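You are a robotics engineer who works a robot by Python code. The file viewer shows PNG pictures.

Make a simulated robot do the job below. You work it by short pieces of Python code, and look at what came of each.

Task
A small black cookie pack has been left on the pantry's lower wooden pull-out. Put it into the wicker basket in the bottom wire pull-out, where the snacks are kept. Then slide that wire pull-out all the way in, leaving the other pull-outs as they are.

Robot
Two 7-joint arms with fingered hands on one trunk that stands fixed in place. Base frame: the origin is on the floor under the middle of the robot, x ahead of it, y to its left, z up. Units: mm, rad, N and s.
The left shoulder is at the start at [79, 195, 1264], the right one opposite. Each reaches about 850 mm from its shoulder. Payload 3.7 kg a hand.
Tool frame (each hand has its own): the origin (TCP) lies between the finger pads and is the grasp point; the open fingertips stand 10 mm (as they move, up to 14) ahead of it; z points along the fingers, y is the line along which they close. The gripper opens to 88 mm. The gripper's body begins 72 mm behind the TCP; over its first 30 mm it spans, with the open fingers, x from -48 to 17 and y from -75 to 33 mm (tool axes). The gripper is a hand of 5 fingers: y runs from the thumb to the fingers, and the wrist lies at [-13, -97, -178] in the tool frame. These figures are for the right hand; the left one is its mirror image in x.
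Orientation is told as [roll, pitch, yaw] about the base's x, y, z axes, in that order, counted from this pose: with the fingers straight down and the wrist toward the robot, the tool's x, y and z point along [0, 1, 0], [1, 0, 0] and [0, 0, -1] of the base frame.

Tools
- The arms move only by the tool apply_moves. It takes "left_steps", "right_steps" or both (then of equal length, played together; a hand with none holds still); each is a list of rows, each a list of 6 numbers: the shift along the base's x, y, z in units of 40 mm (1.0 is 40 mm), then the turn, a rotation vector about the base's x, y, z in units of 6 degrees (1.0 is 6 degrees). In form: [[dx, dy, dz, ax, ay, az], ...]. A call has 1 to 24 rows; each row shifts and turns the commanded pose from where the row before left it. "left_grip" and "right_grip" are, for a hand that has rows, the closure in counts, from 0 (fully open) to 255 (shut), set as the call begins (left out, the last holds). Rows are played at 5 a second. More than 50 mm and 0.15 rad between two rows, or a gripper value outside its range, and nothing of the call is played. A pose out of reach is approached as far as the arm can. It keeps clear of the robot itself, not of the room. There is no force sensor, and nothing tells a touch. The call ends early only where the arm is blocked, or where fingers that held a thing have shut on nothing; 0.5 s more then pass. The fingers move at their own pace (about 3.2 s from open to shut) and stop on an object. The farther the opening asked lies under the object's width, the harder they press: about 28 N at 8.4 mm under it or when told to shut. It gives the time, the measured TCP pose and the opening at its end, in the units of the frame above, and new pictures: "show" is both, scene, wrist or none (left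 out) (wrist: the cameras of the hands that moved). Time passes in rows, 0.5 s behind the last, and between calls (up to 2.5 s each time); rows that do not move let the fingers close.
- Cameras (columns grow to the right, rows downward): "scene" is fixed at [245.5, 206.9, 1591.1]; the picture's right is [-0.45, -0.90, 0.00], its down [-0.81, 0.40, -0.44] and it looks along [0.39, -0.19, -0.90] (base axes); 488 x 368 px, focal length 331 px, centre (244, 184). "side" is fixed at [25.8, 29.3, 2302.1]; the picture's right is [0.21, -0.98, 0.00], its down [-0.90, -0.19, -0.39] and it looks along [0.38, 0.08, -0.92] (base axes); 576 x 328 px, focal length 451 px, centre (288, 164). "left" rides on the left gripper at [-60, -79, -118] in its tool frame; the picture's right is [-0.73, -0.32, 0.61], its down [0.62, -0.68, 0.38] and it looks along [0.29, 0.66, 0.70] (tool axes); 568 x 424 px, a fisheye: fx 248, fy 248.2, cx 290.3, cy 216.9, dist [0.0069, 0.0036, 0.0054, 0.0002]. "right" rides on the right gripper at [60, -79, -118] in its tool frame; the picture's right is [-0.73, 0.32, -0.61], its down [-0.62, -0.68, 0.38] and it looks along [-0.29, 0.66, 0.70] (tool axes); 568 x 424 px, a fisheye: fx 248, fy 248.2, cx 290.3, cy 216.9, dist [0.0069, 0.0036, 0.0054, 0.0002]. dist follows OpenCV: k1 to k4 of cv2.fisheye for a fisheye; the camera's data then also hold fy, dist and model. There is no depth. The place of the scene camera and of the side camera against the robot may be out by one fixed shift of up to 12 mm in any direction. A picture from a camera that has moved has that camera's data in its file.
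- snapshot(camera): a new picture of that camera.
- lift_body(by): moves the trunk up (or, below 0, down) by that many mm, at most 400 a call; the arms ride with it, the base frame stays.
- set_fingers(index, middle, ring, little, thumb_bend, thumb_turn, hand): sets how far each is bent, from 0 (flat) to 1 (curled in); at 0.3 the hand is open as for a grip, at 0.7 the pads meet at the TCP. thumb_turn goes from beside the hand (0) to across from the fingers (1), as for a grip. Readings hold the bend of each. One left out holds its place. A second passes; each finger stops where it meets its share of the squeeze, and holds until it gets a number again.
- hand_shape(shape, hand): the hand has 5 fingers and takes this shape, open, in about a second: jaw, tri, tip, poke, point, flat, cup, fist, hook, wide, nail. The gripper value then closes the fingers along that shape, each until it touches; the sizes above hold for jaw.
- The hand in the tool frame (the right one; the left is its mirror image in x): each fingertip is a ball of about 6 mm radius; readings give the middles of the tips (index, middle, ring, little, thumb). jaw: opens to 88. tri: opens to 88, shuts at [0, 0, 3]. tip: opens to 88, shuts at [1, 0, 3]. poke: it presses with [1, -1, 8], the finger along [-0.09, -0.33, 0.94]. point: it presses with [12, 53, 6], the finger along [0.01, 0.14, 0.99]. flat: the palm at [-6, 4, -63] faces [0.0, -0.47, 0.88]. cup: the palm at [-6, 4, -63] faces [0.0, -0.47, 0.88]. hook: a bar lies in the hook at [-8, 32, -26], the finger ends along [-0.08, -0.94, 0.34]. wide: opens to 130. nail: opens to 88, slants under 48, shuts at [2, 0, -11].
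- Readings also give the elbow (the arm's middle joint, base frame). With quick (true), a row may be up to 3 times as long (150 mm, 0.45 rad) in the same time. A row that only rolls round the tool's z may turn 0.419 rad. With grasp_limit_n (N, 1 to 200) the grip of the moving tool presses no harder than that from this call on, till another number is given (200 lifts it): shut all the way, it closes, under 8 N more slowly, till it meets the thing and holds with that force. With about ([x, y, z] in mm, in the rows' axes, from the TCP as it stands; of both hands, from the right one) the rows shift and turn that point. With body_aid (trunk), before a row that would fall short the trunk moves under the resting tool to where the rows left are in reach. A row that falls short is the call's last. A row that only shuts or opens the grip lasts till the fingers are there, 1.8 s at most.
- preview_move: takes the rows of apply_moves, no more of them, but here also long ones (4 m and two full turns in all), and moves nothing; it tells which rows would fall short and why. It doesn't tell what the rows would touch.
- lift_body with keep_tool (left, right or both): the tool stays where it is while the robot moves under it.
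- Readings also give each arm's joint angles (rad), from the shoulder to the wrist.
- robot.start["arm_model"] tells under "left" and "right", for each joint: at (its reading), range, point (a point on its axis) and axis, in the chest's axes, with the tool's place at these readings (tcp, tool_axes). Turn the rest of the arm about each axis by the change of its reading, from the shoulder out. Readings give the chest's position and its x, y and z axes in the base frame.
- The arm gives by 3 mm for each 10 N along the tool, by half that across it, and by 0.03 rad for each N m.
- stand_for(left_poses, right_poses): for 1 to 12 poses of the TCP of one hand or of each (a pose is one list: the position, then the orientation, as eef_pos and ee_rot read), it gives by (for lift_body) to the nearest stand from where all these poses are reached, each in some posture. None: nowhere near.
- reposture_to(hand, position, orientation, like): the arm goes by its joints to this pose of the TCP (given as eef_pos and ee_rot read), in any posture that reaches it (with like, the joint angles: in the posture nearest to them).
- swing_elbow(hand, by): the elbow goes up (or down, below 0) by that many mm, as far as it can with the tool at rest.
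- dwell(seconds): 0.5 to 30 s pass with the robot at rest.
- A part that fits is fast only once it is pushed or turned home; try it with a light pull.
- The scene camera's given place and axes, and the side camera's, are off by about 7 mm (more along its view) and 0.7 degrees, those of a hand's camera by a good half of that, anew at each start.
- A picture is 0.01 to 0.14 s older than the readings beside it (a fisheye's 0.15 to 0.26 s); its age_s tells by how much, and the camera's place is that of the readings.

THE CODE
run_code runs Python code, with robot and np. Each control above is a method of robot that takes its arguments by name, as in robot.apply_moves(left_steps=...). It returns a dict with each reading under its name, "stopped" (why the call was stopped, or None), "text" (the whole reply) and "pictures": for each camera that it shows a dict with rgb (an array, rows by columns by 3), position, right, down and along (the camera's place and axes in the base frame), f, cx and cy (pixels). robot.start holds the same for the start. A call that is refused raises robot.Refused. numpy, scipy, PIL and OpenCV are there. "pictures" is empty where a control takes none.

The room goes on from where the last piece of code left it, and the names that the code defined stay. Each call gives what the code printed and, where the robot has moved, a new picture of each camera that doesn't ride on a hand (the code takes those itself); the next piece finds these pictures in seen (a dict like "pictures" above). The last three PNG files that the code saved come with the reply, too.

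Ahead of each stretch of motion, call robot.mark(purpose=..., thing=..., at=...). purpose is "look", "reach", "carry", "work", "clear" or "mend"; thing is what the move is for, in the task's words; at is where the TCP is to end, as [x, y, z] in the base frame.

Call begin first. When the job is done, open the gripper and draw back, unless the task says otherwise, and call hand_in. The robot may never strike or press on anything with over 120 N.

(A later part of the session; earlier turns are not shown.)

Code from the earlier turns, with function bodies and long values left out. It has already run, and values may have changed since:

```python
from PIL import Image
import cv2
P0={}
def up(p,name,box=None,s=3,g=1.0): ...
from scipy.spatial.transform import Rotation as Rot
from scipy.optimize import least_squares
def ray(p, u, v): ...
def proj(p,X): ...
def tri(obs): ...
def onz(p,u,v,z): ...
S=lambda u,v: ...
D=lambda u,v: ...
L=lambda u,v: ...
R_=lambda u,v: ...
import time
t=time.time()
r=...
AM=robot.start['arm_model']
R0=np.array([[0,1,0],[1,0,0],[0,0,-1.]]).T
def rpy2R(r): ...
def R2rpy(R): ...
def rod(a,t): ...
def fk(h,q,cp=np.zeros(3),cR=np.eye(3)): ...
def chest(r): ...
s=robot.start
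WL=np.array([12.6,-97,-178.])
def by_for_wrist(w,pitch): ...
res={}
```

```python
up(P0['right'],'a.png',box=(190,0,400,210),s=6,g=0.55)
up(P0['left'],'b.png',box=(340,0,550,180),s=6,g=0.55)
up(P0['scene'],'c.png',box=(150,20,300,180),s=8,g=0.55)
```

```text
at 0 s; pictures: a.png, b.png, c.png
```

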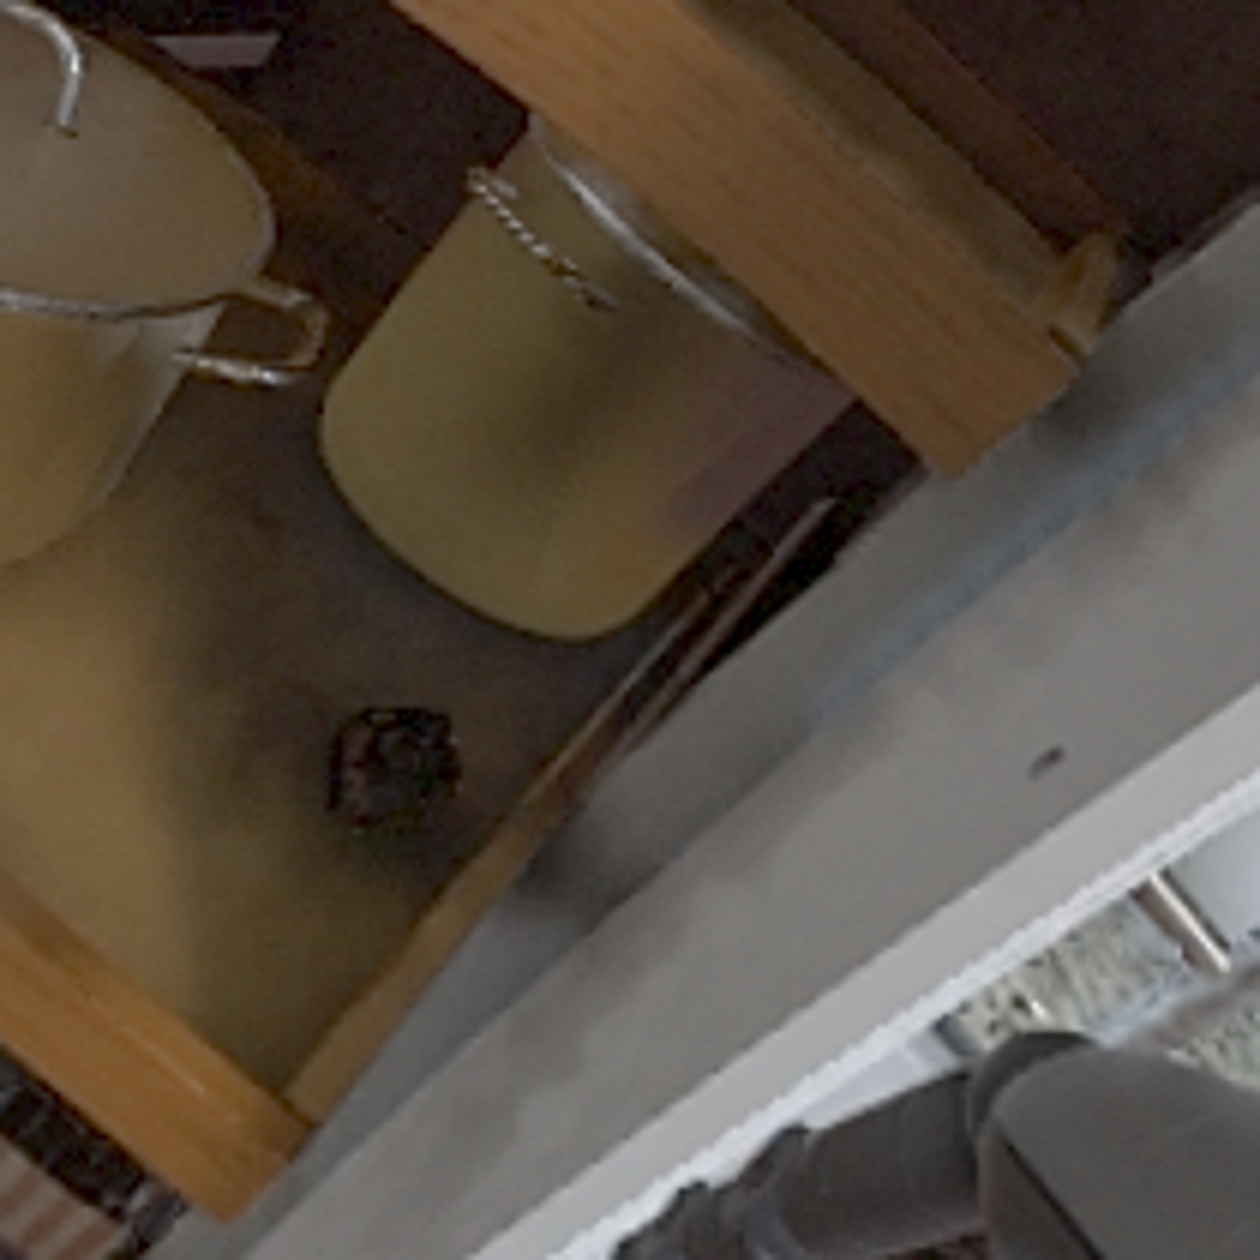

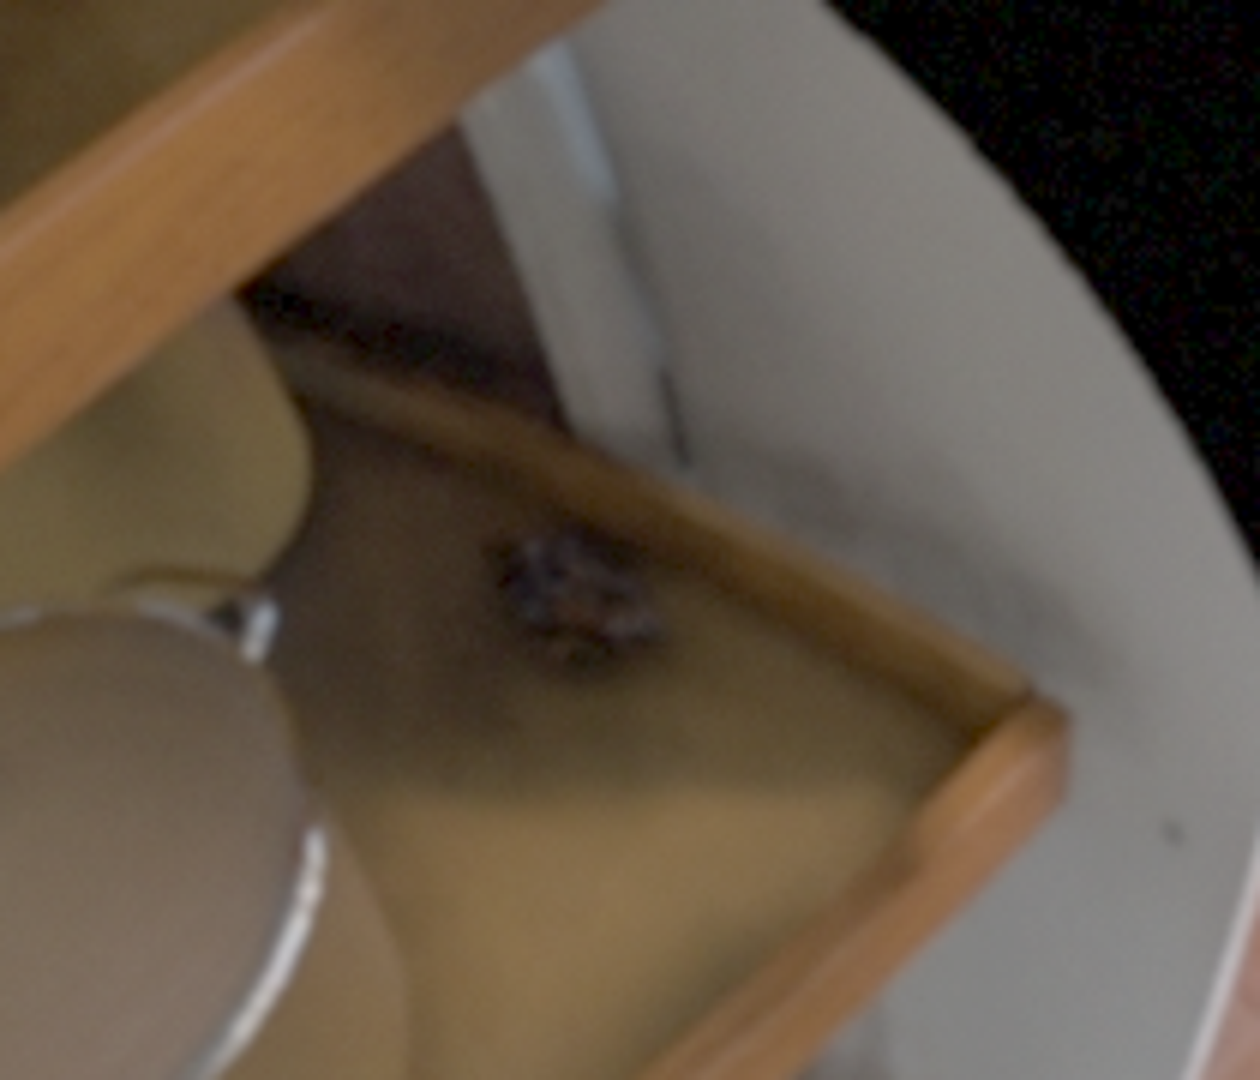

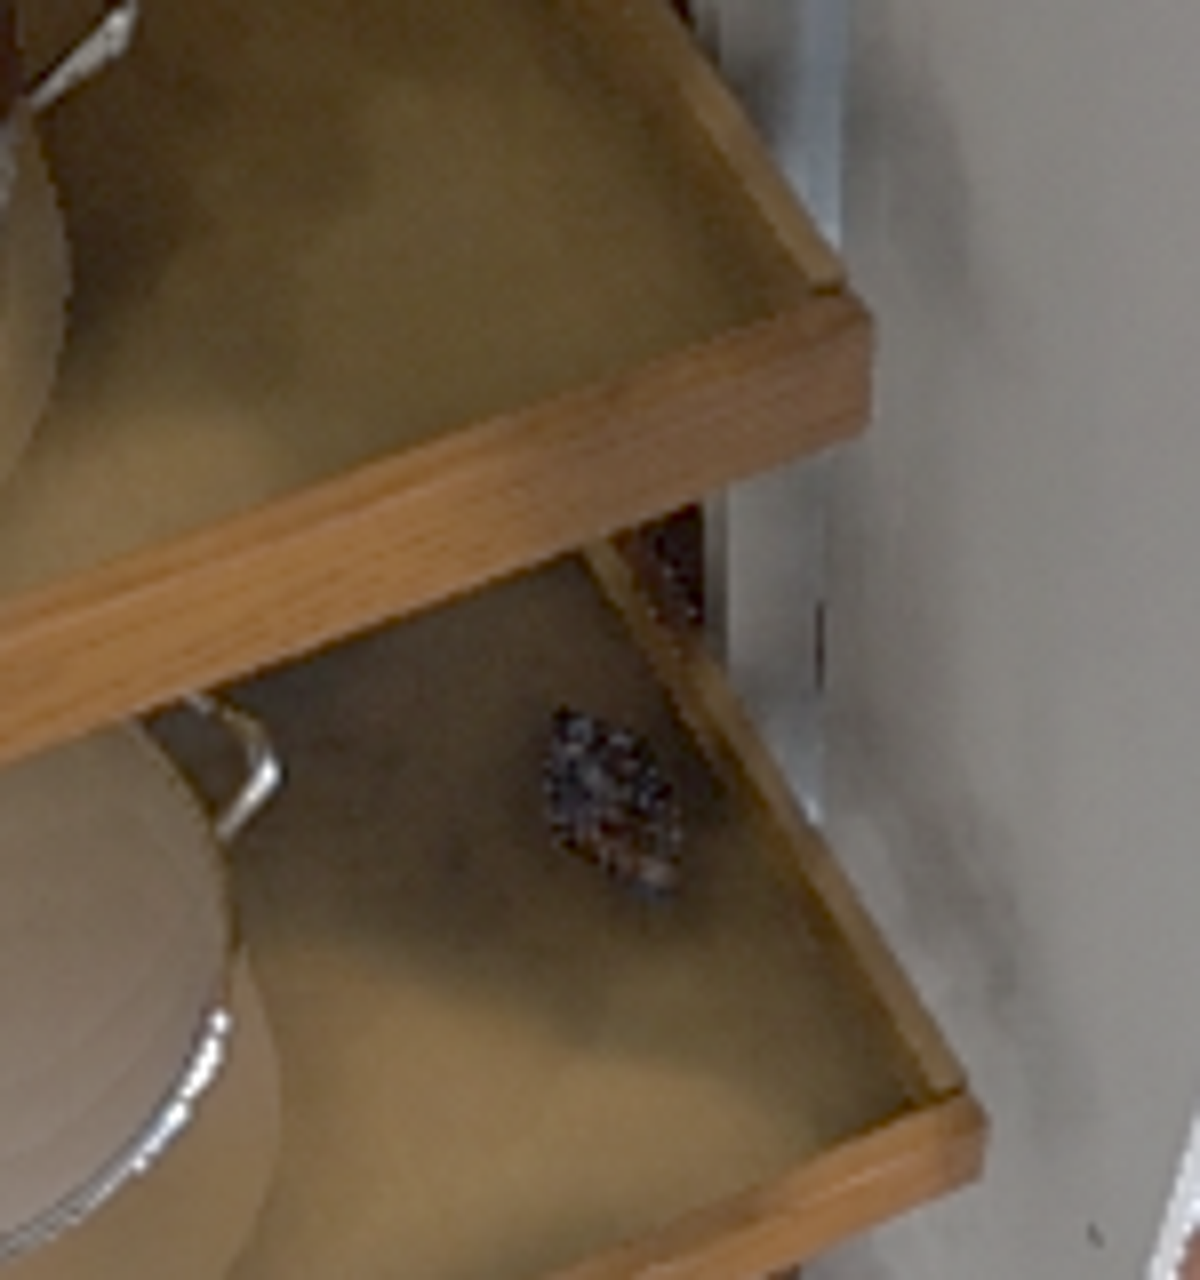

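```python
PIC={'S':('scene',P0['scene']),'D':('side',P0['side']),'L':('left',P0['left']),'R':('right',P0['right'])}
def mk(k,x0,y0,s): return lambda u,v:(k,x0+u/s,y0+v/s)
S=mk('S',0,0,3);D=mk('D',150,0,4);L=mk('L',0,0,2);R_=mk('R',0,0,2)
Ra=mk('R',20,90,6);La=mk('L',340,160,6);Sa=mk('S',115,160,7)
Rb=mk('R',190,0,6);Lb=mk('L',340,0,6);Sb=mk('S',150,20,8)
F={
'cookie':[Sb(613,805),D(771,545),Lb(575,597),Rb(393,768)],
'low FR joint':[Sb(965,1088),Lb(1032,692),Rb(315,1127)],
'low FR bot':[Sb(980,1178),D(802,748),Lb(1066,800),Rb(228,1226)],
'low FL top':[L(630,574),R_(138,80)],
'up FR joint':[Sb(845,287),Rb(1085,357)],
'up FR bot':[Sb(867,432),D(862,505),Rb(952,480)],
'up FL top':[S(38,445),D(224,355)],
'up FL bot':[S(78,484),D(230,386)],
'wire FR':[Sa(1135,580),La(1118,497),Ra(790,1195)],
'wire FL':[Sa(262,1015),D(275,880),La(368,1100),Ra(92,548)],
'rail R':[Ra(767,1220),La(1060,565),Sa(1108,637),D(714,995)],
'rail L':[Ra(158,678),Sa(330,1025),D(299,906)],
'door R bot':[D(762,975),Ra(868,1213)],
'door L bot':[D(262,910),Ra(135,672),Sa(258,1082)],
'door L hole':[Ra(137,112),La(58,965)],
'bag1':[Ra(822,605),La(590,350),Sa(645,303),D(607,722)],
'bag3':[Ra(588,625),La(558,580),Sa(555,525),D(513,782)],
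'clip':[Ra(705,878),La(835,508),Sa(848,512),D(628,862)],
'door hole1':[S(929,248),R_(851,166)],
'door hole2':[S(910,325),Rb(1046,763)],
'door hole3':[Sb(1096,1236),Ra(1255,855),Lb(1173,832)],
'pot handle R':[Sb(272,775),Lb(265,612),Rb(292,375)],
'lid foot R':[S(421,384),L(671,260),Rb(66,128)],
'lid foot L':[S(352,440),L(629,322),D(441,450),R_(341,12)],
'uplid foot R':[S(308,72),L(496,55),D(568,190)],
'uplid foot L':[S(205,115),L(441,111),D(479,187)],
'hinge':[Sb(820,688),Lb(686,465)],
}
CAM=['scene','side','left','right']
def corr(k,x):
    c,p=PIC[k];e=x[6*CAM.index(c):6*CAM.index(c)+6]
    M=np.array([p['right'],p['down'],p['along']]).T
    M2=M@Rot.from_rotvec(e[3:]).as_matrix()
    q=dict(p);q['position']=p['position']+M@e[:3];q['right'],q['down'],q['along']=M2.T
    return q
sig=np.array([7,7,10,.009,.009,.009]*2+[2.5,2.5,3.5,.005,.005,.005]*2)
def BA(F,extra=None,show=True):
    names=list(F);X0=[tri([(PIC[k][1],u,v) for k,u,v in F[n]])[0] for n in names]
    def f(x):
        C={k:corr(k,x) for k in PIC};X=dict(zip(names,x[24:].reshape(-1,3)))
        r=[x[:24]/sig]
        for n in names:
            for k,u,v in F[n]: r.append((proj(C[k],X[n])-[u,v])/0.7)
        if extra: r.append(np.array(extra(X,C)))
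        return np.concatenate(r)
    sol=least_squares(f,np.r_[np.zeros(24),np.ravel(X0)],loss='soft_l1',x_scale=np.r_[sig,np.ones(3*len(names))*5])
    x=sol.x;C={k:corr(k,x) for k in PIC};X=dict(zip(names,x[24:].reshape(-1,3)))
    if show:
        print((x[:24]*np.array([1,1,1,57.3,57.3,57.3]*4)).reshape(4,6))
        for n in names: print(n,X[n],[round(float(np.linalg.norm(proj(C[k],X[n])-[u,v])),1) for k,u,v in F[n]])
    return x[:24],C,X
def extra(X,C):
    return [(X[a][2]-X[b][2])/2 for a,b in [('wire FR','wire FL'),('rail R','rail L'),('door R bot','door L bot'),('up FR bot','up FL bot'),('lid foot R','lid foot L'),('uplid foot R','uplid foot L'),('low FR joint','low FL top')]]+list((X['door hole1'][:2]-X['door hole3'][:2])/2)
xc,C,X=BA(F,extra)
def ortho(p,z,x0,x1,y0,y1,s=3,g=0.5,grid=20):
    xs=np.arange(x1,x0,-1/s);ys=np.arange(y1,y0,-1/s)
    G=np.stack(np.meshgrid(xs,ys,indexing='ij')+[np.full((len(xs),len(ys)),z)],-1) if isinstance(np.meshgrid(xs,ys),list) else np.stack(list(np.meshgrid(xs,ys,indexing='ij'))+[np.full((len(xs),len(ys)),z)],-1)
    uv=(proj(p,G)-0.5).astype(np.float32)
    a=(255*(p['rgb']/255.)**g).astype(np.uint8)
    im=cv2.remap(a,uv[...,0],uv[...,1],cv2.INTER_CUBIC)
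    for x in range(int(np.ceil(x0/grid)*grid),int(x1),grid):
        cv2.putText(im,str(x),(0,int((x1-x)*s)),0,0.4,(255,255,0))
        for y in range(int(np.ceil(y0/grid)*grid),int(y1),grid):
            cv2.circle(im,(int((y1-y)*s),int((x1-x)*s)),1,(0,255,255),-1)
    for y in range(int(np.ceil(y0/grid)*grid),int(y1),grid): cv2.putText(im,str(y),(int((y1-y)*s)-10,12),0,0.4,(255,255,0))
    return im
z=X['cookie'][2]
ims=[ortho(C[k],z,730,890,-100,70,s=3.5) for k in 'SDLR']
Image.fromarray(np.vstack([np.hstack(ims[:2]),np.hstack(ims[2:])])).save('a.png')
```

```text
[[  2.09  -0.83 -14.34  -0.61  -0.17  -0.28]
 [ -1.21  -0.09  -0.19  -0.55  -0.27  -0.05]
 [  1.17  -0.26   1.38   0.05  -0.06   0.13]
 [ -0.26  -0.68  -1.15   0.52   0.17   0.23]]
cookie [792.01  -4.9  791.  ] [0.7, 0.4, 0.5, 0.2]
low FR joint [626.16 -64.4  798.8 ] [0.3, 0.7, 0.7]
low FR bot [607.88 -64.04 761.83] [0.1, 1.0, 0.1, 0.3]
low FL top [623.96 448.1  794.61] [1.1, 4.8]
up FR joint [ 729.12  -61.77 1073.34] [0.6, 0.4]
up FR bot [ 718.78  -63.36 1028.23] [0.3, 0.5, 0.1]
up FL top [ 721.82  454.07 1072.33] [0.1, 0.2]
up FL bot [ 719.24  455.98 1028.18] [0.1, 0.2]
wire FR [481.82 -50.68 377.97] [0.2, 0.1, 0.0]
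wire FL [479.45 448.86 377.91] [0.5, 0.2, 1.4, 0.5]
rail R [488.85 -50.5  229.48] [0.3, 0.4, 0.2, 0.4]
rail L [486.93 444.12 229.42] [0.4, 0.1, 0.8]
door R bot [ 548.1  -104.69  138.8 ] [0.4, 0.3]
door L bot [492.63 507.85 138.81] [0.8, 0.3, 0.3]
door L hole [586.23 503.93 565.04] [0.8, 0.8]
bag1 [735.86 124.71 399.31] [0.4, 0.6, 0.5, 1.4]
bag3 [651.75 218.88 364.85] [0.7, 1.8, 0.3, 0.4]
clip [580.76  74.45 386.49] [0.4, 0.2, 0.5, 0.2]
door hole1 [ 581.18  -99.48 1116.99] [0.4, 0.2]
door hole2 [ 581.76  -99.51 1039.7 ] [0.1, 0.0]
door hole3 [580.19 -98.9  735.92] [0.5, 0.8, 0.6]
pot handle R [794.68 114.93 881.66] [0.4, 1.3, 2.5]
lid foot R [787.05 229.8  911.4 ] [0.1, 0.1, 0.3]
lid foot L [759.38 296.73 912.32] [0.4, 0.3, 0.2, 0.3]
uplid foot R [ 890.4   211.07 1132.56] [0.6, 0.4, 0.1]
uplid foot L [ 879.52  281.08 1132.73] [0.8, 0.4, 0.4]
hinge [ 823.88 -107.89  769.99] [0.2, 0.1]
at 0 s; pictures: a.png
```

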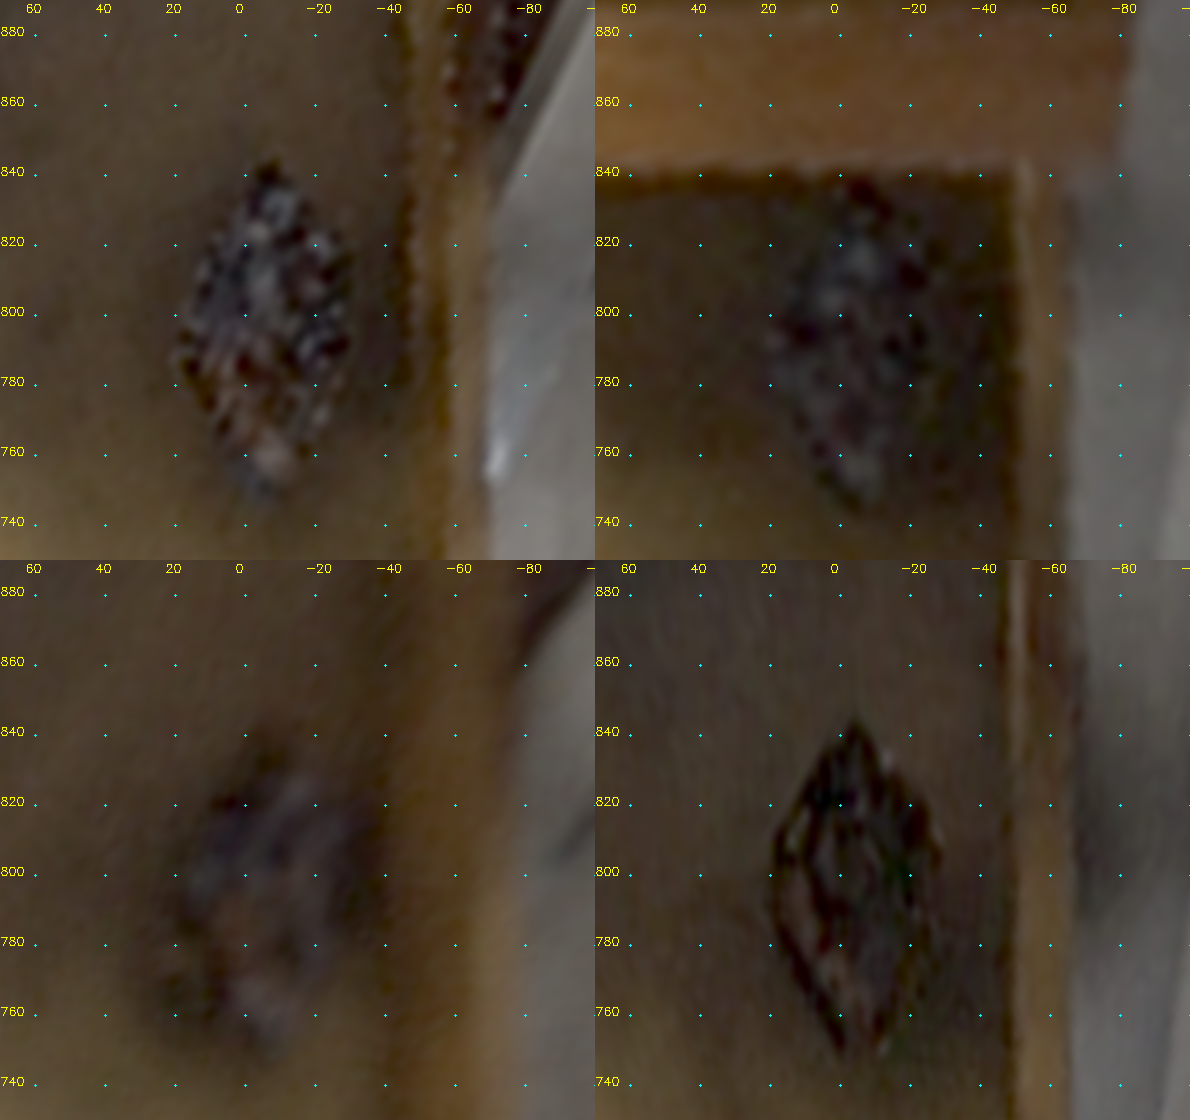

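```python
from scipy.spatial.transform import Slerp
def Ry(d): return Rot.from_euler('y',d,degrees=True).as_matrix()
def Rz(d): return Rot.from_euler('z',d,degrees=True).as_matrix()
def Rx(d): return Rot.from_euler('x',d,degrees=True).as_matrix()
def row(p0,Ra_,p1,Rb_): return list(map(float,np.r_[(np.array(p1)-p0)/40,np.degrees(Rot.from_matrix(Rb_@Ra_.T).as_rotvec())/6]))
def pose(r,h): return np.array(r[h+'_eef_pos'],float),rpy2R(r[h+'_ee_rot'])
def line(p0,Ra_,p1,Rb_,n,ease=True):
    t=np.linspace(0,1,n+1)
    if ease: t=0.5*t+0.5*(3*t**2-2*t**3)
    sl=Slerp([0,1],Rot.from_matrix([Ra_,Rb_]))(np.clip(t,0,1)).as_matrix()
    ps=[np.array(p0)+(np.array(p1)-p0)*k for k in t]
    return [row(ps[i],sl[i],ps[i+1],sl[i+1]) for i in range(n)]
cur=robot.start
RG=Ry(-30)@Rz(-90)@R0
print(R2rpy(RG),RG)
p0,Rc=pose(cur,'left')
for tgt in [[600,60,1090],[640,40,1090],[660,30,1080]]:
    r=robot.preview_move(left_steps=line(p0,Rc,tgt,RG,16),right_steps=line(*pose(cur,'right'),[420,-250,1001],R0,16));print(tgt,r)
print(robot.stand_for(left_poses=[[792,-5,785]+list(R2rpy(RG))]))
for x in [400,420,450,480,520]:
    print(x,[robot.stand_for(left_poses=[[x,y,365,0,0,0]])['by'] for y in [100,150,200,250,300,350]])
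```

```text
[ 0.52  0.   -1.57] [[ 0.87  0.    0.5 ]
 [ 0.   -1.    0.  ]
 [ 0.5   0.   -0.87]]
[600, 60, 1090] {'stopped': None, 'text': 'every row is in reach\nleft fingertips at the last pose, as now bent (base frame): [[597.0, 10.0, 1086.0], [609.0, 9.0, 1092.0], [620.0, 9.0, 1101.0], [623.0, 11.0, 1122.0], [601.0, 109.0, 1089.0]]\nright fingertips at the last pose, as now bent (base frame): [[470.0, -244.0, 999.0], [471.0, -258.0, 998.0], [471.0, -272.0, 1001.0], [469.0, -285.0, 1017.0], [371.0, -249.0, 1000.0]]', 'every row is in reach': '', 'left fingertips at the last pose, as now bent (base frame)': [[597.0, 10.0, 1086.0], [609.0, 9.0, 1092.0], [620.0, 9.0, 1101.0], [623.0, 11.0, 1122.0], [601.0, 109.0, 1089.0]], 'right fingertips at the last pose, as now bent (base frame)': [[470.0, -244.0, 999.0], [471.0, -258.0, 998.0], [471.0, -272.0, 1001.0], [469.0, -285.0, 1017.0], [371.0, -249.0, 1000.0]], 'pictures': {}}
[640, 40, 1090] {'stopped': None, 'text': 'every row is in reach\nleft fingertips at the last pose, as now bent (base frame): [[636.0, -10.0, 1086.0], [649.0, -11.0, 1092.0], [660.0, -11.0, 1101.0], [663.0, -9.0, 1122.0], [640.0, 89.0, 1089.0]]\nright fingertips at the last pose, as now bent (base frame): [[470.0, -244.0, 999.0], [471.0, -258.0, 998.0], [471.0, -272.0, 1001.0], [469.0, -285.0, 1017.0], [371.0, -249.0, 1000.0]]', 'every row is in reach': '', 'left fingertips at the last pose, as now bent (base frame)': [[636.0, -10.0, 1086.0], [649.0, -11.0, 1092.0], [660.0, -11.0, 1101.0], [663.0, -9.0, 1122.0], [640.0, 89.0, 1089.0]], 'right fingertips at the last pose, as now bent (base frame)': [[470.0, -244.0, 999.0], [471.0, -258.0, 998.0], [471.0, -272.0, 1001.0], [469.0, -285.0, 1017.0], [371.0, -249.0, 1000.0]], 'pictures': {}}
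[660, 30, 1080] {'stopped': None, 'text': 'every row is in reach\nleft fingertips at the last pose, as now bent (base frame): [[657.0, -20.0, 1076.0], [669.0, -21.0, 1082.0], [680.0, -21.0, 1092.0], [683.0, -19.0, 1112.0], [660.0, 79.0, 1080.0]]\nright fingertips at the last pose, as now bent (base frame): [[470.0, -244.0, 999.0], [471.0, -258.0, 998.0], [471.0, -272.0, 1001.0], [469.0, -285.0, 1017.0], [371.0, -249.0, 1000.0]]', 'every row is in reach': '', 'left fingertips at the last pose, as now bent (base frame)': [[657.0, -20.0, 1076.0], [669.0, -21.0, 1082.0], [680.0, -21.0, 1092.0], [683.0, -19.0, 1112.0], [660.0, 79.0, 1080.0]], 'right fingertips at the last pose, as now bent (base frame)': [[470.0, -244.0, 999.0], [471.0, -258.0, 998.0], [471.0, -272.0, 1001.0], [469.0, -285.0, 1017.0], [371.0, -249.0, 1000.0]], 'pictures': {}}
{'stopped': None, 'text': 'by: -200.0', 'by': -200.0, 'pictures': {}}
400 [None, None, None, None, -200.0, -200.0]
420 [None, None, None, -200.0, -200.0, -200.0]
450 [None, None, None, None, -200.0, -200.0]
480 [None, None, None, -200.0, -200.0, -200.0]
520 [-200.0, -200.0, -200.0, -200.0, -200.0, -200.0]
at 0 s; pictures: scene, side
```

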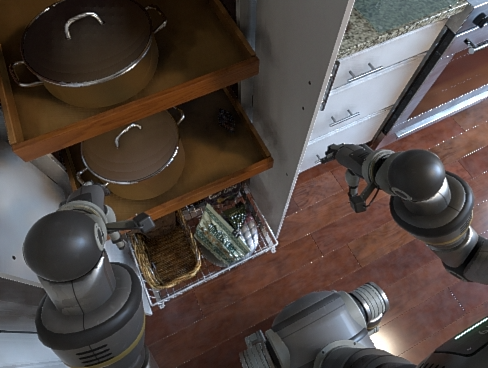

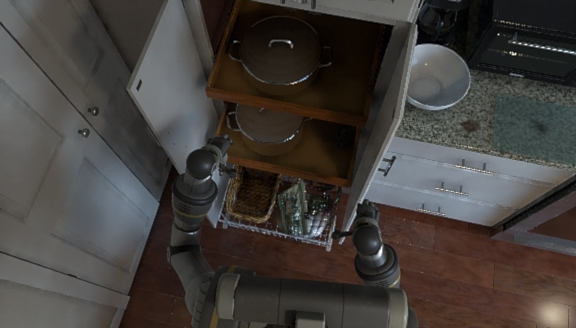

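```python
def chest_at(by):
    x=np.interp(-by,[0,100,200,282],[58.8,135,210,268]);pit=np.degrees(np.arcsin(x/609))
    return np.array([x,0.6,1265.4+by]),Ry(pit)
def jac(h,q,ch):
    p,R,pts,ax=fk(h,q,*ch)
    return p,R,pts,np.vstack([np.cross(ax,p-pts).T/300,ax.T])
def ik(h,q,ch,pt,Rt,it=60):
    q=np.array(q,float);rg=np.array(AM[h]['range'])
    for _ in range(it):
        p,R,pts,J=jac(h,q,ch)
        e=np.r_[(pt-p)/300,Rot.from_matrix(Rt@R.T).as_rotvec()]
        if np.linalg.norm(e)<1e-3:break
        dq=J.T@np.linalg.solve(J@J.T+1e-4*np.eye(6),e)
        dq*=min(1,0.15/np.abs(dq).max());q=np.clip(q+dq,rg[:,0],rg[:,1])
    return q,np.linalg.norm(e)
def swivel(h,q,ch,steps,ds=0.15):
    p,R,pts,J=jac(h,q,ch);out=[q];
    for sgn in [1,-1]:
        qq=q.copy();n0=np.linalg.svd(J)[2][-1]*sgn
        for i in range(steps):
            n=np.linalg.svd(jac(h,qq,ch)[3])[2][-1];n*=np.sign(n@n0);n0=n
            qq,e=ik(h,qq+ds*n,ch,p,R)
            if e>5e-3:break
            out.append(qq) if sgn>0 else out.insert(0,qq)
    return out
def sbox(P,lo,hi):
    d=np.maximum(np.array(lo)-P,P-np.array(hi));return np.linalg.norm(np.maximum(d,0),axis=-1)+np.minimum(d.max(-1),0)
def scyl(P,c,r,z0,z1):
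    d=np.stack([np.linalg.norm(P[:,:2]-c,axis=1)-r,np.maximum(z0-P[:,2],P[:,2]-z1)],-1);return np.linalg.norm(np.maximum(d,0),axis=-1)+np.minimum(d.max(-1),0)
OBS={'up':lambda P:sbox(P,[715,-64,1028],[1300,456,1074]),
 'lowfront':lambda P:sbox(P,[607,-64,760],[626,456,800]),
 'pot':lambda P:np.minimum(scyl(P,[773,263],122,770,905),scyl(P,[822,145],48,875,890)),
 'doorR':lambda P:sbox(P,[545,-122,138],[830,-99,1500]),
 'doorL':lambda P:sbox(P,[490,502,138],[830,525,1500])}
def spheres(h,q,ch):
    p,R,pts,ax=fk(h,q,*ch);m=1 if h=='left' else -1
    w=pts[5];d=(pts[4]-w)/np.linalg.norm(pts[4]-w)
    sp=[(w,39),(w+45*d,35),(w+115*d,61),(w+145*d,58),(w+200*d,48),(pts[3],55)]
    sp+=[(pts[1]+(pts[3]-pts[1])*t,58) for t in (0,.25,.5,.75)]
    for t,r in [((12,-62,-130),38),((10,-25,-95),38),((10,10,-75),32),((-60,-85,-125),24),((0,-45,-60),20)]:
        sp.append((p+R@(np.array(t)*[m,1,1]),r))
    return np.array([s[0] for s in sp]),np.array([s[1] for s in sp])
def clear(h,q,ch):
    P,r=spheres(h,q,ch);return {k:(int((f(P)-r).min()),int((f(P)-r).argmin())) for k,f in OBS.items()}
q0=np.array(cur['left_joint angles'])
for by in [-150,-200]:
  for yaw,tilt in [(-90,35),(-78,35),(-78,28)]:
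    RG=Rz(yaw+90)@Ry(-tilt)@Rz(-90)@R0
    q1,e=ik('left',q0,chest_at(0),np.array([640,25,875.-by]),RG)
    q2,e=ik('left',q1,chest_at(by),np.array([640,25,875.]),RG)
    q3,e=ik('left',q2,chest_at(by),np.array([792,-3,785.]),RG)
    print(by,yaw,tilt,'nat',q2,fk('left',q3,*chest_at(by))[2][3],e)
    for q in swivel('left',q3,chest_at(by),4,0.35): print('   ',q,fk('left',q,*chest_at(by))[2][3].round(),clear('left',q,chest_at(by)))
```

```text
1.07] [463. 292. 940.] {'up': (52, 0), 'lowfront': (45, 13), 'pot': (1, 2), 'doorR': (54, 12), 'doorL': (157, 5)}
    [ 1.39  0.42 -1.34  1.3   1.25 -0.64 -0.98] [477. 304. 975.] {'up': (52, 0), 'lowfront': (45, 13), 'pot': (3, 2), 'doorR': (54, 12), 'doorL': (143, 5)}
    [ 1.54  0.43 -1.59  1.3   1.37 -0.5  -0.91] [ 490.  308. 1011.] {'up': (46, 2), 'lowfront': (45, 13), 'pot': (10, 2), 'doorR': (54, 12), 'doorL': (138, 5)}
-150 -78 35 nat [ 0.83  0.37 -0.62  2.14  0.57 -1.42 -0.64] [428.23 237.43 877.48] 9.619088392170686e-05
    [ 0.85 -0.4   0.14  1.37  0.14 -1.26 -1.62] [382.  70. 866.] {'up': (56, 0), 'lowfront': (36, 13), 'pot': (55, 0), 'doorR': (47, 12), 'doorL': (362, 7)}
    [ 0.85 -0.26 -0.04  1.37  0.27 -1.23 -1.47] [387. 108. 853.] {'up': (56, 0), 'lowfront': (36, 13), 'pot': (55, 0), 'doorR': (46, 12), 'doorL': (343, 9)}
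    [ 0.87 -0.1  -0.25  1.37  0.4  -1.17 -1.29] [398. 154. 850.] {'up': (56, 0), 'lowfront': (36, 13), 'pot': (55, 0), 'doorR': (46, 12), 'doorL': (304, 5)}
    [ 0.93  0.05 -0.46  1.37  0.53 -1.09 -1.12] [412. 199. 858.] {'up': (56, 0), 'lowfront': (36, 13), 'pot': (51, 2), 'doorR': (46, 12), 'doorL': (258, 5)}
    [ 1.01  0.18 -0.67  1.37  0.64 -1.   -0.95] [428. 237. 877.] {'up': (56, 0), 'lowfront': (36, 13), 'pot': (36, 2), 'doorR': (46, 12), 'doorL': (216, 5)}
    [ 1.12  0.29 -0.9   1.37  0.74 -0.89 -0.8 ] [446. 268. 905.] {'up': (56, 0), 'lowfront': (36, 13), 'pot': (24, 2), 'doorR': (46, 12), 'doorL': (182, 5)}
    [ 1.25  0.37 -1.14  1.37  0.82 -0.78 -0.65] [463. 290. 938.] {'up': (56, 0), 'lowfront': (36, 13), 'pot': (17, 2), 'doorR': (46, 12), 'doorL': (158, 5)}
    [ 1.4   0.41 -1.38  1.37  0.89 -0.66 -0.49] [478. 302. 975.] {'up': (56, 0), 'lowfront': (36, 13), 'pot': (16, 2), 'doorR': (46, 12), 'doorL': (145, 5)}
    [ 1.55  0.42 -1.62  1.37  0.92 -0.55 -0.33] [ 492.  304. 1013.] {'up': (54, 2), 'lowfront': (36, 13), 'pot': (22, 2), 'doorR': (46, 12), 'doorL': (142, 5)}
-150 -78 28 nat [ 0.86  0.34 -0.58  2.08  0.68 -1.49 -0.62] [438.4  226.94 886.59] 0.000388886136647676
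    [ 0.93 -0.4   0.19  1.29  0.13 -1.35 -1.57] [400.  71. 880.] {'up': (42, 0), 'lowfront': (53, 2), 'pot': (49, 0), 'doorR': (48, 12), 'doorL': (358, 8)}
    [ 0.92 -0.28  0.01  1.29  0.27 -1.32 -1.43] [404. 104. 868.] {'up': (42, 0), 'lowfront': (47, 2), 'pot': (49, 0), 'doorR': (48, 12), 'doorL': (341, 9)}
    [ 0.93 -0.13 -0.2   1.29  0.43 -1.27 -1.27] [412. 147. 864.] {'up': (42, 0), 'lowfront': (44, 3), 'pot': (49, 0), 'doorR': (48, 12), 'doorL': (308, 5)}
    [ 0.97  0.02 -0.41  1.29  0.58 -1.19 -1.12] [424. 189. 870.] {'up': (42, 0), 'lowfront': (45, 3), 'pot': (39, 2), 'doorR': (48, 12), 'doorL': (264, 5)}
    [ 1.05  0.15 -0.63  1.29  0.72 -1.09 -0.98] [438. 227. 887.] {'up': (42, 0), 'lowfront': (51, 3), 'pot': (25, 2), 'doorR': (48, 12), 'doorL': (224, 5)}
    [ 1.15  0.26 -0.86  1.29  0.86 -0.98 -0.85] [454. 258. 912.] {'up': (42, 0), 'lowfront': (53, 13), 'pot': (15, 2), 'doorR': (48, 12), 'doorL': (191, 5)}
    [ 1.27  0.34 -1.09  1.29  0.98 -0.85 -0.73] [469. 280. 943.] {'up': (42, 0), 'lowfront': (53, 13), 'pot': (10, 2), 'doorR': (48, 12), 'doorL': (167, 5)}
    [ 1.41  0.38 -1.34  1.29  1.09 -0.72 -0.62] [483. 293. 978.] {'up': (42, 0), 'lowfront': (53, 13), 'pot': (12, 2), 'doorR': (48, 12), 'doorL': (153, 5)}
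    [ 1.56  0.4  -1.58  1.29  1.19 -0.59 -0.52] [ 496.  297. 1016.] {'up': (39, 2), 'lowfront': (53, 13), 'pot': (20, 2), 'doorR': (48, 12), 'doorL': (149, 5)}
-200 -90 35 nat [ 0.95  0.39 -0.53  2.26  0.82 -1.55 -0.74] [462.09 255.78 827.02] 2.828464915024475e-06
    [ 0.92 -0.4   0.13  1.56  0.25 -1.56 -1.73] [419.  69. 814.] {'up': (52, 0), 'lowfront': (17, 3), 'pot': (31, 0), 'doorR': (54, 12), 'doorL': (341, 7)}
    [ 0.91 -0.25 -0.03  1.56  0.39 -1.51 -1.58] [424. 112. 801.] {'up': (52, 0), 'lowfront': (10, 3), 'pot': (31, 0), 'doorR': (54, 12), 'doorL': (326, 8)}
    [ 0.93 -0.08 -0.22  1.56  0.55 -1.42 -1.41] [434. 162. 797.] {'up': (52, 0), 'lowfront': (6, 3), 'pot': (31, 0), 'doorR': (53, 12), 'doorL': (289, 5)}
    [ 0.98  0.08 -0.4   1.56  0.69 -1.31 -1.26] [447. 212. 806.] {'up': (52, 0), 'lowfront': (8, 3), 'pot': (20, 2), 'doorR': (53, 12), 'doorL': (238, 5)}
    [ 1.07  0.23 -0.6   1.56  0.82 -1.19 -1.12] [462. 256. 827.] {'up': (52, 0), 'lowfront': (17, 3), 'pot': (4, 2), 'doorR': (54, 12), 'doorL': (192, 5)}
    [ 1.18  0.36 -0.82  1.56  0.93 -1.05 -0.99] [478. 292. 857.] {'up': (52, 0), 'lowfront': (32, 3), 'pot': (-8, 2), 'doorR': (53, 12), 'doorL': (155, 5)}
    [ 1.32  0.45 -1.04  1.56  1.03 -0.91 -0.88] [492. 318. 894.] {'up': (52, 0), 'lowfront': (45, 13), 'pot': (-18, 2), 'doorR': (54, 12), 'doorL': (129, 5)}
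    [ 1.47  0.51 -1.28  1.56  1.11 -0.77 -0.77] [506. 334. 934.] {'up': (52, 0), 'lowfront': (45, 13), 'pot': (-18, 2), 'doorR': (54, 12), 'doorL': (113, 5)}
    [ 1.64  0.54 -1.52  1.56  1.18 -0.62 -0.67] [518. 340. 975.] {'up': (47, 2), 'lowfront': (45, 13), 'pot': (-8, 2), 'doorR': (54, 12), 'doorL': (106, 5)}
-200 -78 35 nat [ 0.96  0.36 -0.6   2.3   0.61 -1.61 -0.54] [459.06 252.47 823.18] 1.3055255173242852e-06
    [ 0.86 -0.4   0.04  1.62  0.13 -1.44 -1.52] [404.  67. 805.] {'up': (56, 0), 'lowfront': (21, 2), 'pot': (55, 0), 'doorR': (47, 12), 'doorL': (344, 7)}
    [ 0.86 -0.27 -0.1   1.62  0.24 -1.41 -1.37] [411. 105. 794.] {'up': (56, 0), 'lowfront': (15, 3), 'pot': (55, 0), 'doorR': (46, 12), 'doorL': (332, 8)}
    [ 0.9  -0.09 -0.28  1.62  0.37 -1.36 -1.18] [425. 157. 790.] {'up': (56, 0), 'lowfront': (10, 3), 'pot': (55, 0), 'doorR': (46, 12), 'doorL': (295, 5)}
    [ 0.96  0.08 -0.46  1.62  0.5  -1.27 -1.  ] [441. 208. 801.] {'up': (56, 0), 'lowfront': (10, 3), 'pot': (40, 2), 'doorR': (46, 12), 'doorL': (243, 5)}
    [ 1.05  0.23 -0.66  1.62  0.61 -1.17 -0.83] [459. 252. 823.] {'up': (56, 0), 'lowfront': (18, 3), 'pot': (23, 2), 'doorR': (46, 12), 'doorL': (196, 5)}
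    [ 1.18  0.35 -0.87  1.62  0.7  -1.06 -0.67] [477. 288. 855.] {'up': (56, 0), 'lowfront': (32, 3), 'pot': (8, 2), 'doorR': (46, 12), 'doorL': (159, 5)}
    [ 1.32  0.44 -1.09  1.62  0.77 -0.95 -0.52] [494. 313. 893.] {'up': (56, 0), 'lowfront': (36, 13), 'pot': (-1, 2), 'doorR': (46, 12), 'doorL': (133, 5)}
    [ 1.48  0.5  -1.32  1.62  0.82 -0.83 -0.37] [509. 328. 934.] {'up': (56, 0), 'lowfront': (36, 13), 'pot': (-4, 2), 'doorR': (46, 12), 'doorL': (118, 5)}
    [ 1.65  0.52 -1.55  1.62  0.85 -0.71 -0.22] [522. 334. 977.] {'up': (53, 2), 'lowfront': (36, 13), 'pot': (1, 2), 'doorR': (46, 12), 'doorL': (113, 5)}
-200 -78 28 nat [ 0.98  0.33 -0.55  2.24  0.72 -1.68 -0.51] [468.78 242.83 830.88] 2.310415891161018e-06
    [ 0.93 -0.4   0.08  1.55  0.14 -1.53 -1.46] [422.  68. 817.] {'up': (42, 0), 'lowfront': (23, 3), 'pot': (49, 0), 'doorR': (48, 12), 'doorL': (341, 7)}
    [ 0.93 -0.28 -0.05  1.55  0.25 -1.51 -1.33] [427. 101. 807.] {'up': (42, 0), 'lowfront': (17, 3), 'pot': (49, 0), 'doorR': (48, 12), 'doorL': (331, 8)}
    [ 0.95 -0.12 -0.23  1.55  0.41 -1.45 -1.16] [439. 150. 803.] {'up': (42, 0), 'lowfront': (13, 3), 'pot': (46, 2), 'doorR': (48, 12), 'doorL': (297, 9)}
    [ 1.01  0.05 -0.42  1.55  0.56 -1.37 -0.99] [453. 199. 811.] {'up': (42, 0), 'lowfront': (15, 3), 'pot': (28, 2), 'doorR': (48, 12), 'doorL': (250, 5)}
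    [ 1.09  0.19 -0.61  1.55  0.69 -1.26 -0.84] [469. 243. 831.] {'up': (42, 0), 'lowfront': (24, 3), 'pot': (11, 2), 'doorR': (48, 12), 'doorL': (205, 5)}
    [ 1.2   0.32 -0.82  1.55  0.81 -1.14 -0.7 ] [485. 279. 861.] {'up': (42, 0), 'lowfront': (37, 4), 'pot': (-2, 2), 'doorR': (48, 12), 'doorL': (168, 5)}
    [ 1.34  0.41 -1.05  1.55  0.91 -1.01 -0.57] [500. 305. 897.] {'up': (42, 0), 'lowfront': (53, 13), 'pot': (-10, 2), 'doorR': (48, 12), 'doorL': (141, 5)}
    [ 1.49  0.47 -1.28  1.55  1.   -0.87 -0.46] [514. 322. 937.] {'up': (42, 0), 'lowfront': (53, 13), 'pot': (-9, 2), 'doorR': (48, 12), 'doorL': (125, 5)}
    [ 1.66  0.5  -1.52  1.55  1.07 -0.74 -0.34] [525. 328. 980.] {'up': (38, 2), 'lowfront': (53, 13), 'pot': (0, 2), 'doorR': (48, 12), 'doorL': (118, 5)}
at 0 s; pictures: none, as the robot has not moved
```

```python
RG=Rz(12)@Ry(-35)@Rz(-90)@R0
def rep(r):
    for k in ['stopped','clock','left_eef_pos','left_ee_rot','left_finger_gap','left_bend','left_fingertips','left_joint angles','left_elbow','right_eef_pos','right_ee_rot','right_elbow','chest position','trunk travel left (down, up)']: print(k,r.get(k))
    print('pitch',np.degrees(np.arcsin(r['chest axes'][2][0])))
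    for h in ['left','right']: print(h,clear(h,r[h+'_joint angles'],chest(r)))
ls=line(*pose(cur,'left'),[632,15,1025],RG,13);rs=line(*pose(cur,'right'),[420,-255,1001],R0,13)
print(np.linalg.norm(np.array(ls)[:,3:],axis=1).max()*6/57.3)
pv=robot.preview_move(left_steps=ls,right_steps=rs);print(pv['text'][:200])
if pv['text'].startswith('every row'):
    robot.mark(purpose='reach',thing='small black cookie pack',at=[792,-4,785])
    cur=robot.apply_moves(left_steps=ls,right_steps=rs,left_grip=62,show='wrist');rep(cur)
    P1=cur['pictures'];up(P1['left'],'a.png',s=2,g=0.6)
```

```text
0.1413284991394675
every row is in reach
left fingertips at the last pose, as now bent (base frame): [[639.0, -34.0, 1021.0], [651.0, -33.0, 1028.0], [661.0, -31.0, 1039.0], [662.0, -28.0, 1059.0], [622.0, 63.0, 1025.0]
stopped None
clock 3.1
left_eef_pos [632.9, 13.3, 1026.3]
left_ee_rot [0.615, 0.0, -1.364]
left_finger_gap 68.1
left_bend [0.4, 0.4, 0.39, 0.41, 0.38, 0.99]
left_fingertips [[-5.2, 38.1, 2.7], [8.9, 38.8, 2.6], [23.3, 39.8, -0.6], [35.9, 40.2, -13.6], [0.1, -39.9, 2.5]]
left_joint angles [0.878, 0.339, -0.723, 1.719, 0.698, -1.206, -0.73]
left_elbow [323.0, 286.2, 1053.6]
right_eef_pos [420.7, -254.3, 1001.7]
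right_ee_rot [0.0, 0.0, 0.0]
right_elbow [111.8, -347.3, 969.8]
chest position [58.5, 0.7, 1265.9]
trunk travel left (down, up) [-282.0, 133.0]
pitch 5.480098548377167
left {'up': (84, 12), 'lowfront': (254, 14), 'pot': (211, 14), 'doorR': (64, 12), 'doorL': (218, 5)}
right {'up': (315, 12), 'lowfront': (351, 12), 'pot': (502, 12), 'doorR': (149, 12), 'doorL': (688, 13)}
at 3 s; pictures: scene, side, a.png
```

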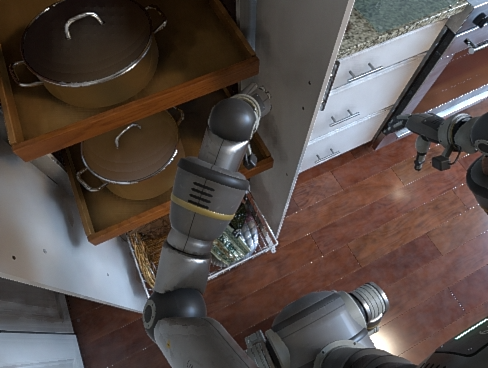

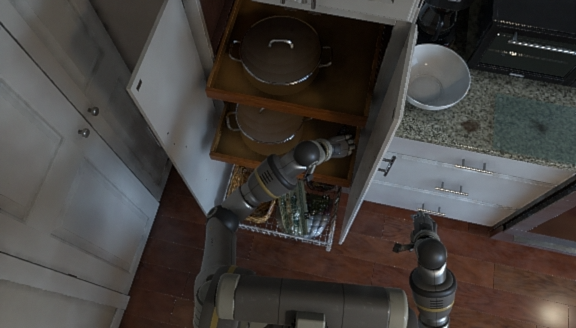

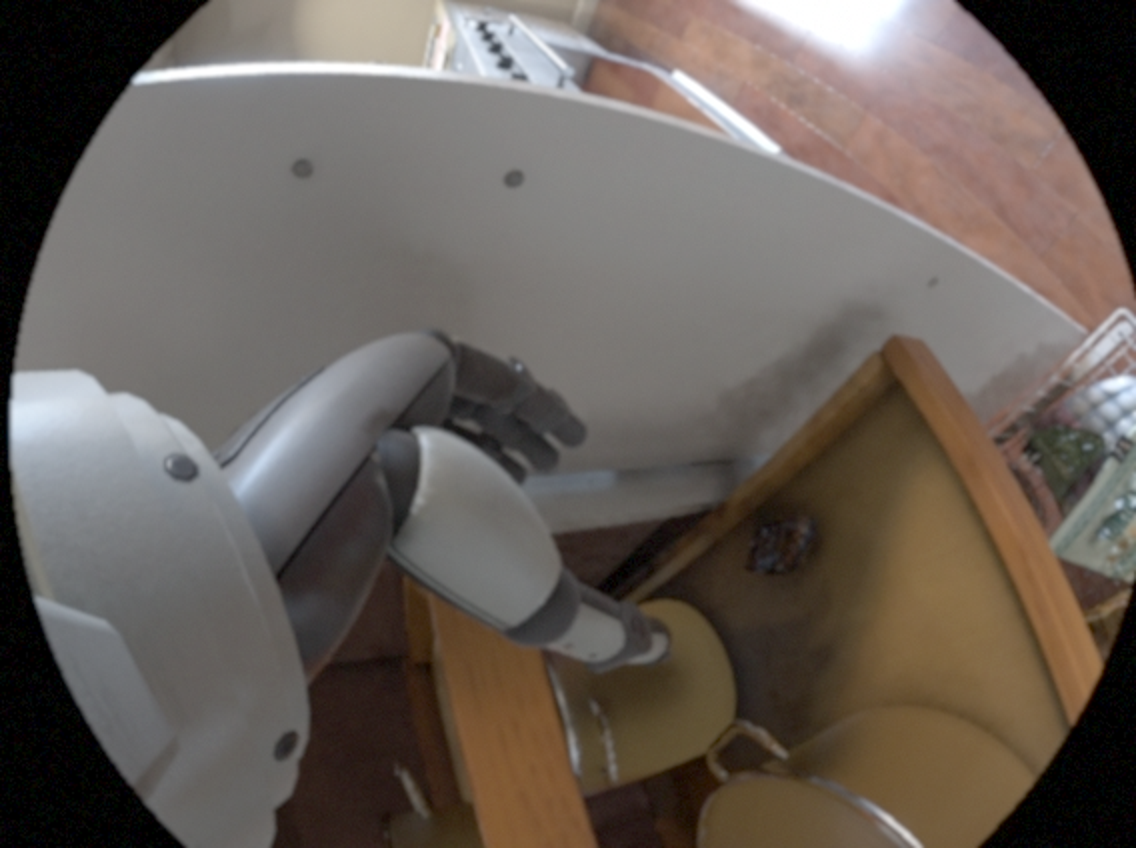

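```python
PIC['L1']=('left',robot.snapshot(camera='left')['pictures']['left'])
PIC['R1']=('right',robot.snapshot(camera='right')['pictures']['right'])
SEEN1=dict(seen)
cur=robot.lift_body(by=-145);rep(cur)
PIC['L2']=('left',robot.snapshot(camera='left')['pictures']['left'])
PIC['R2']=('right',robot.snapshot(camera='right')['pictures']['right'])
up(PIC['L2'][1],'a.png',s=2,g=0.6);up(PIC['R2'][1],'b.png',s=2,g=0.6);up(PIC['R1'][1],'c.png',s=2,g=0.6)
```

```text
stopped None
clock 5.5
left_eef_pos [630.7, 14.6, 881.6]
left_ee_rot [0.611, 0.0, -1.364]
left_finger_gap 68.1
left_bend [0.4, 0.4, 0.39, 0.41, 0.38, 0.99]
left_fingertips [[-5.2, 38.1, 2.7], [8.9, 38.8, 2.6], [23.3, 39.8, -0.6], [35.9, 40.2, -13.6], [0.1, -39.9, 2.5]]
left_joint angles [1.127, 0.44, -0.74, 2.166, 0.588, -1.384, -0.508]
left_elbow [389.1, 317.6, 874.4]
right_eef_pos [406.7, -254.8, 750.7]
right_ee_rot [0.0, 0.362, 0.002]
right_elbow [107.1, -358.7, 835.2]
chest position [175.4, 1.1, 1123.7]
trunk travel left (down, up) [-137.0, 278.0]
pitch 29.019024343645764
left {'up': (107, 12), 'lowfront': (113, 14), 'pot': (131, 2), 'doorR': (65, 12), 'doorL': (152, 5)}
right {'up': (360, 0), 'lowfront': (226, 12), 'pot': (461, 13), 'doorR': (142, 12), 'doorL': (681, 13)}
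at 5 s; pictures: scene, side, a.png, b.png, c.png
```

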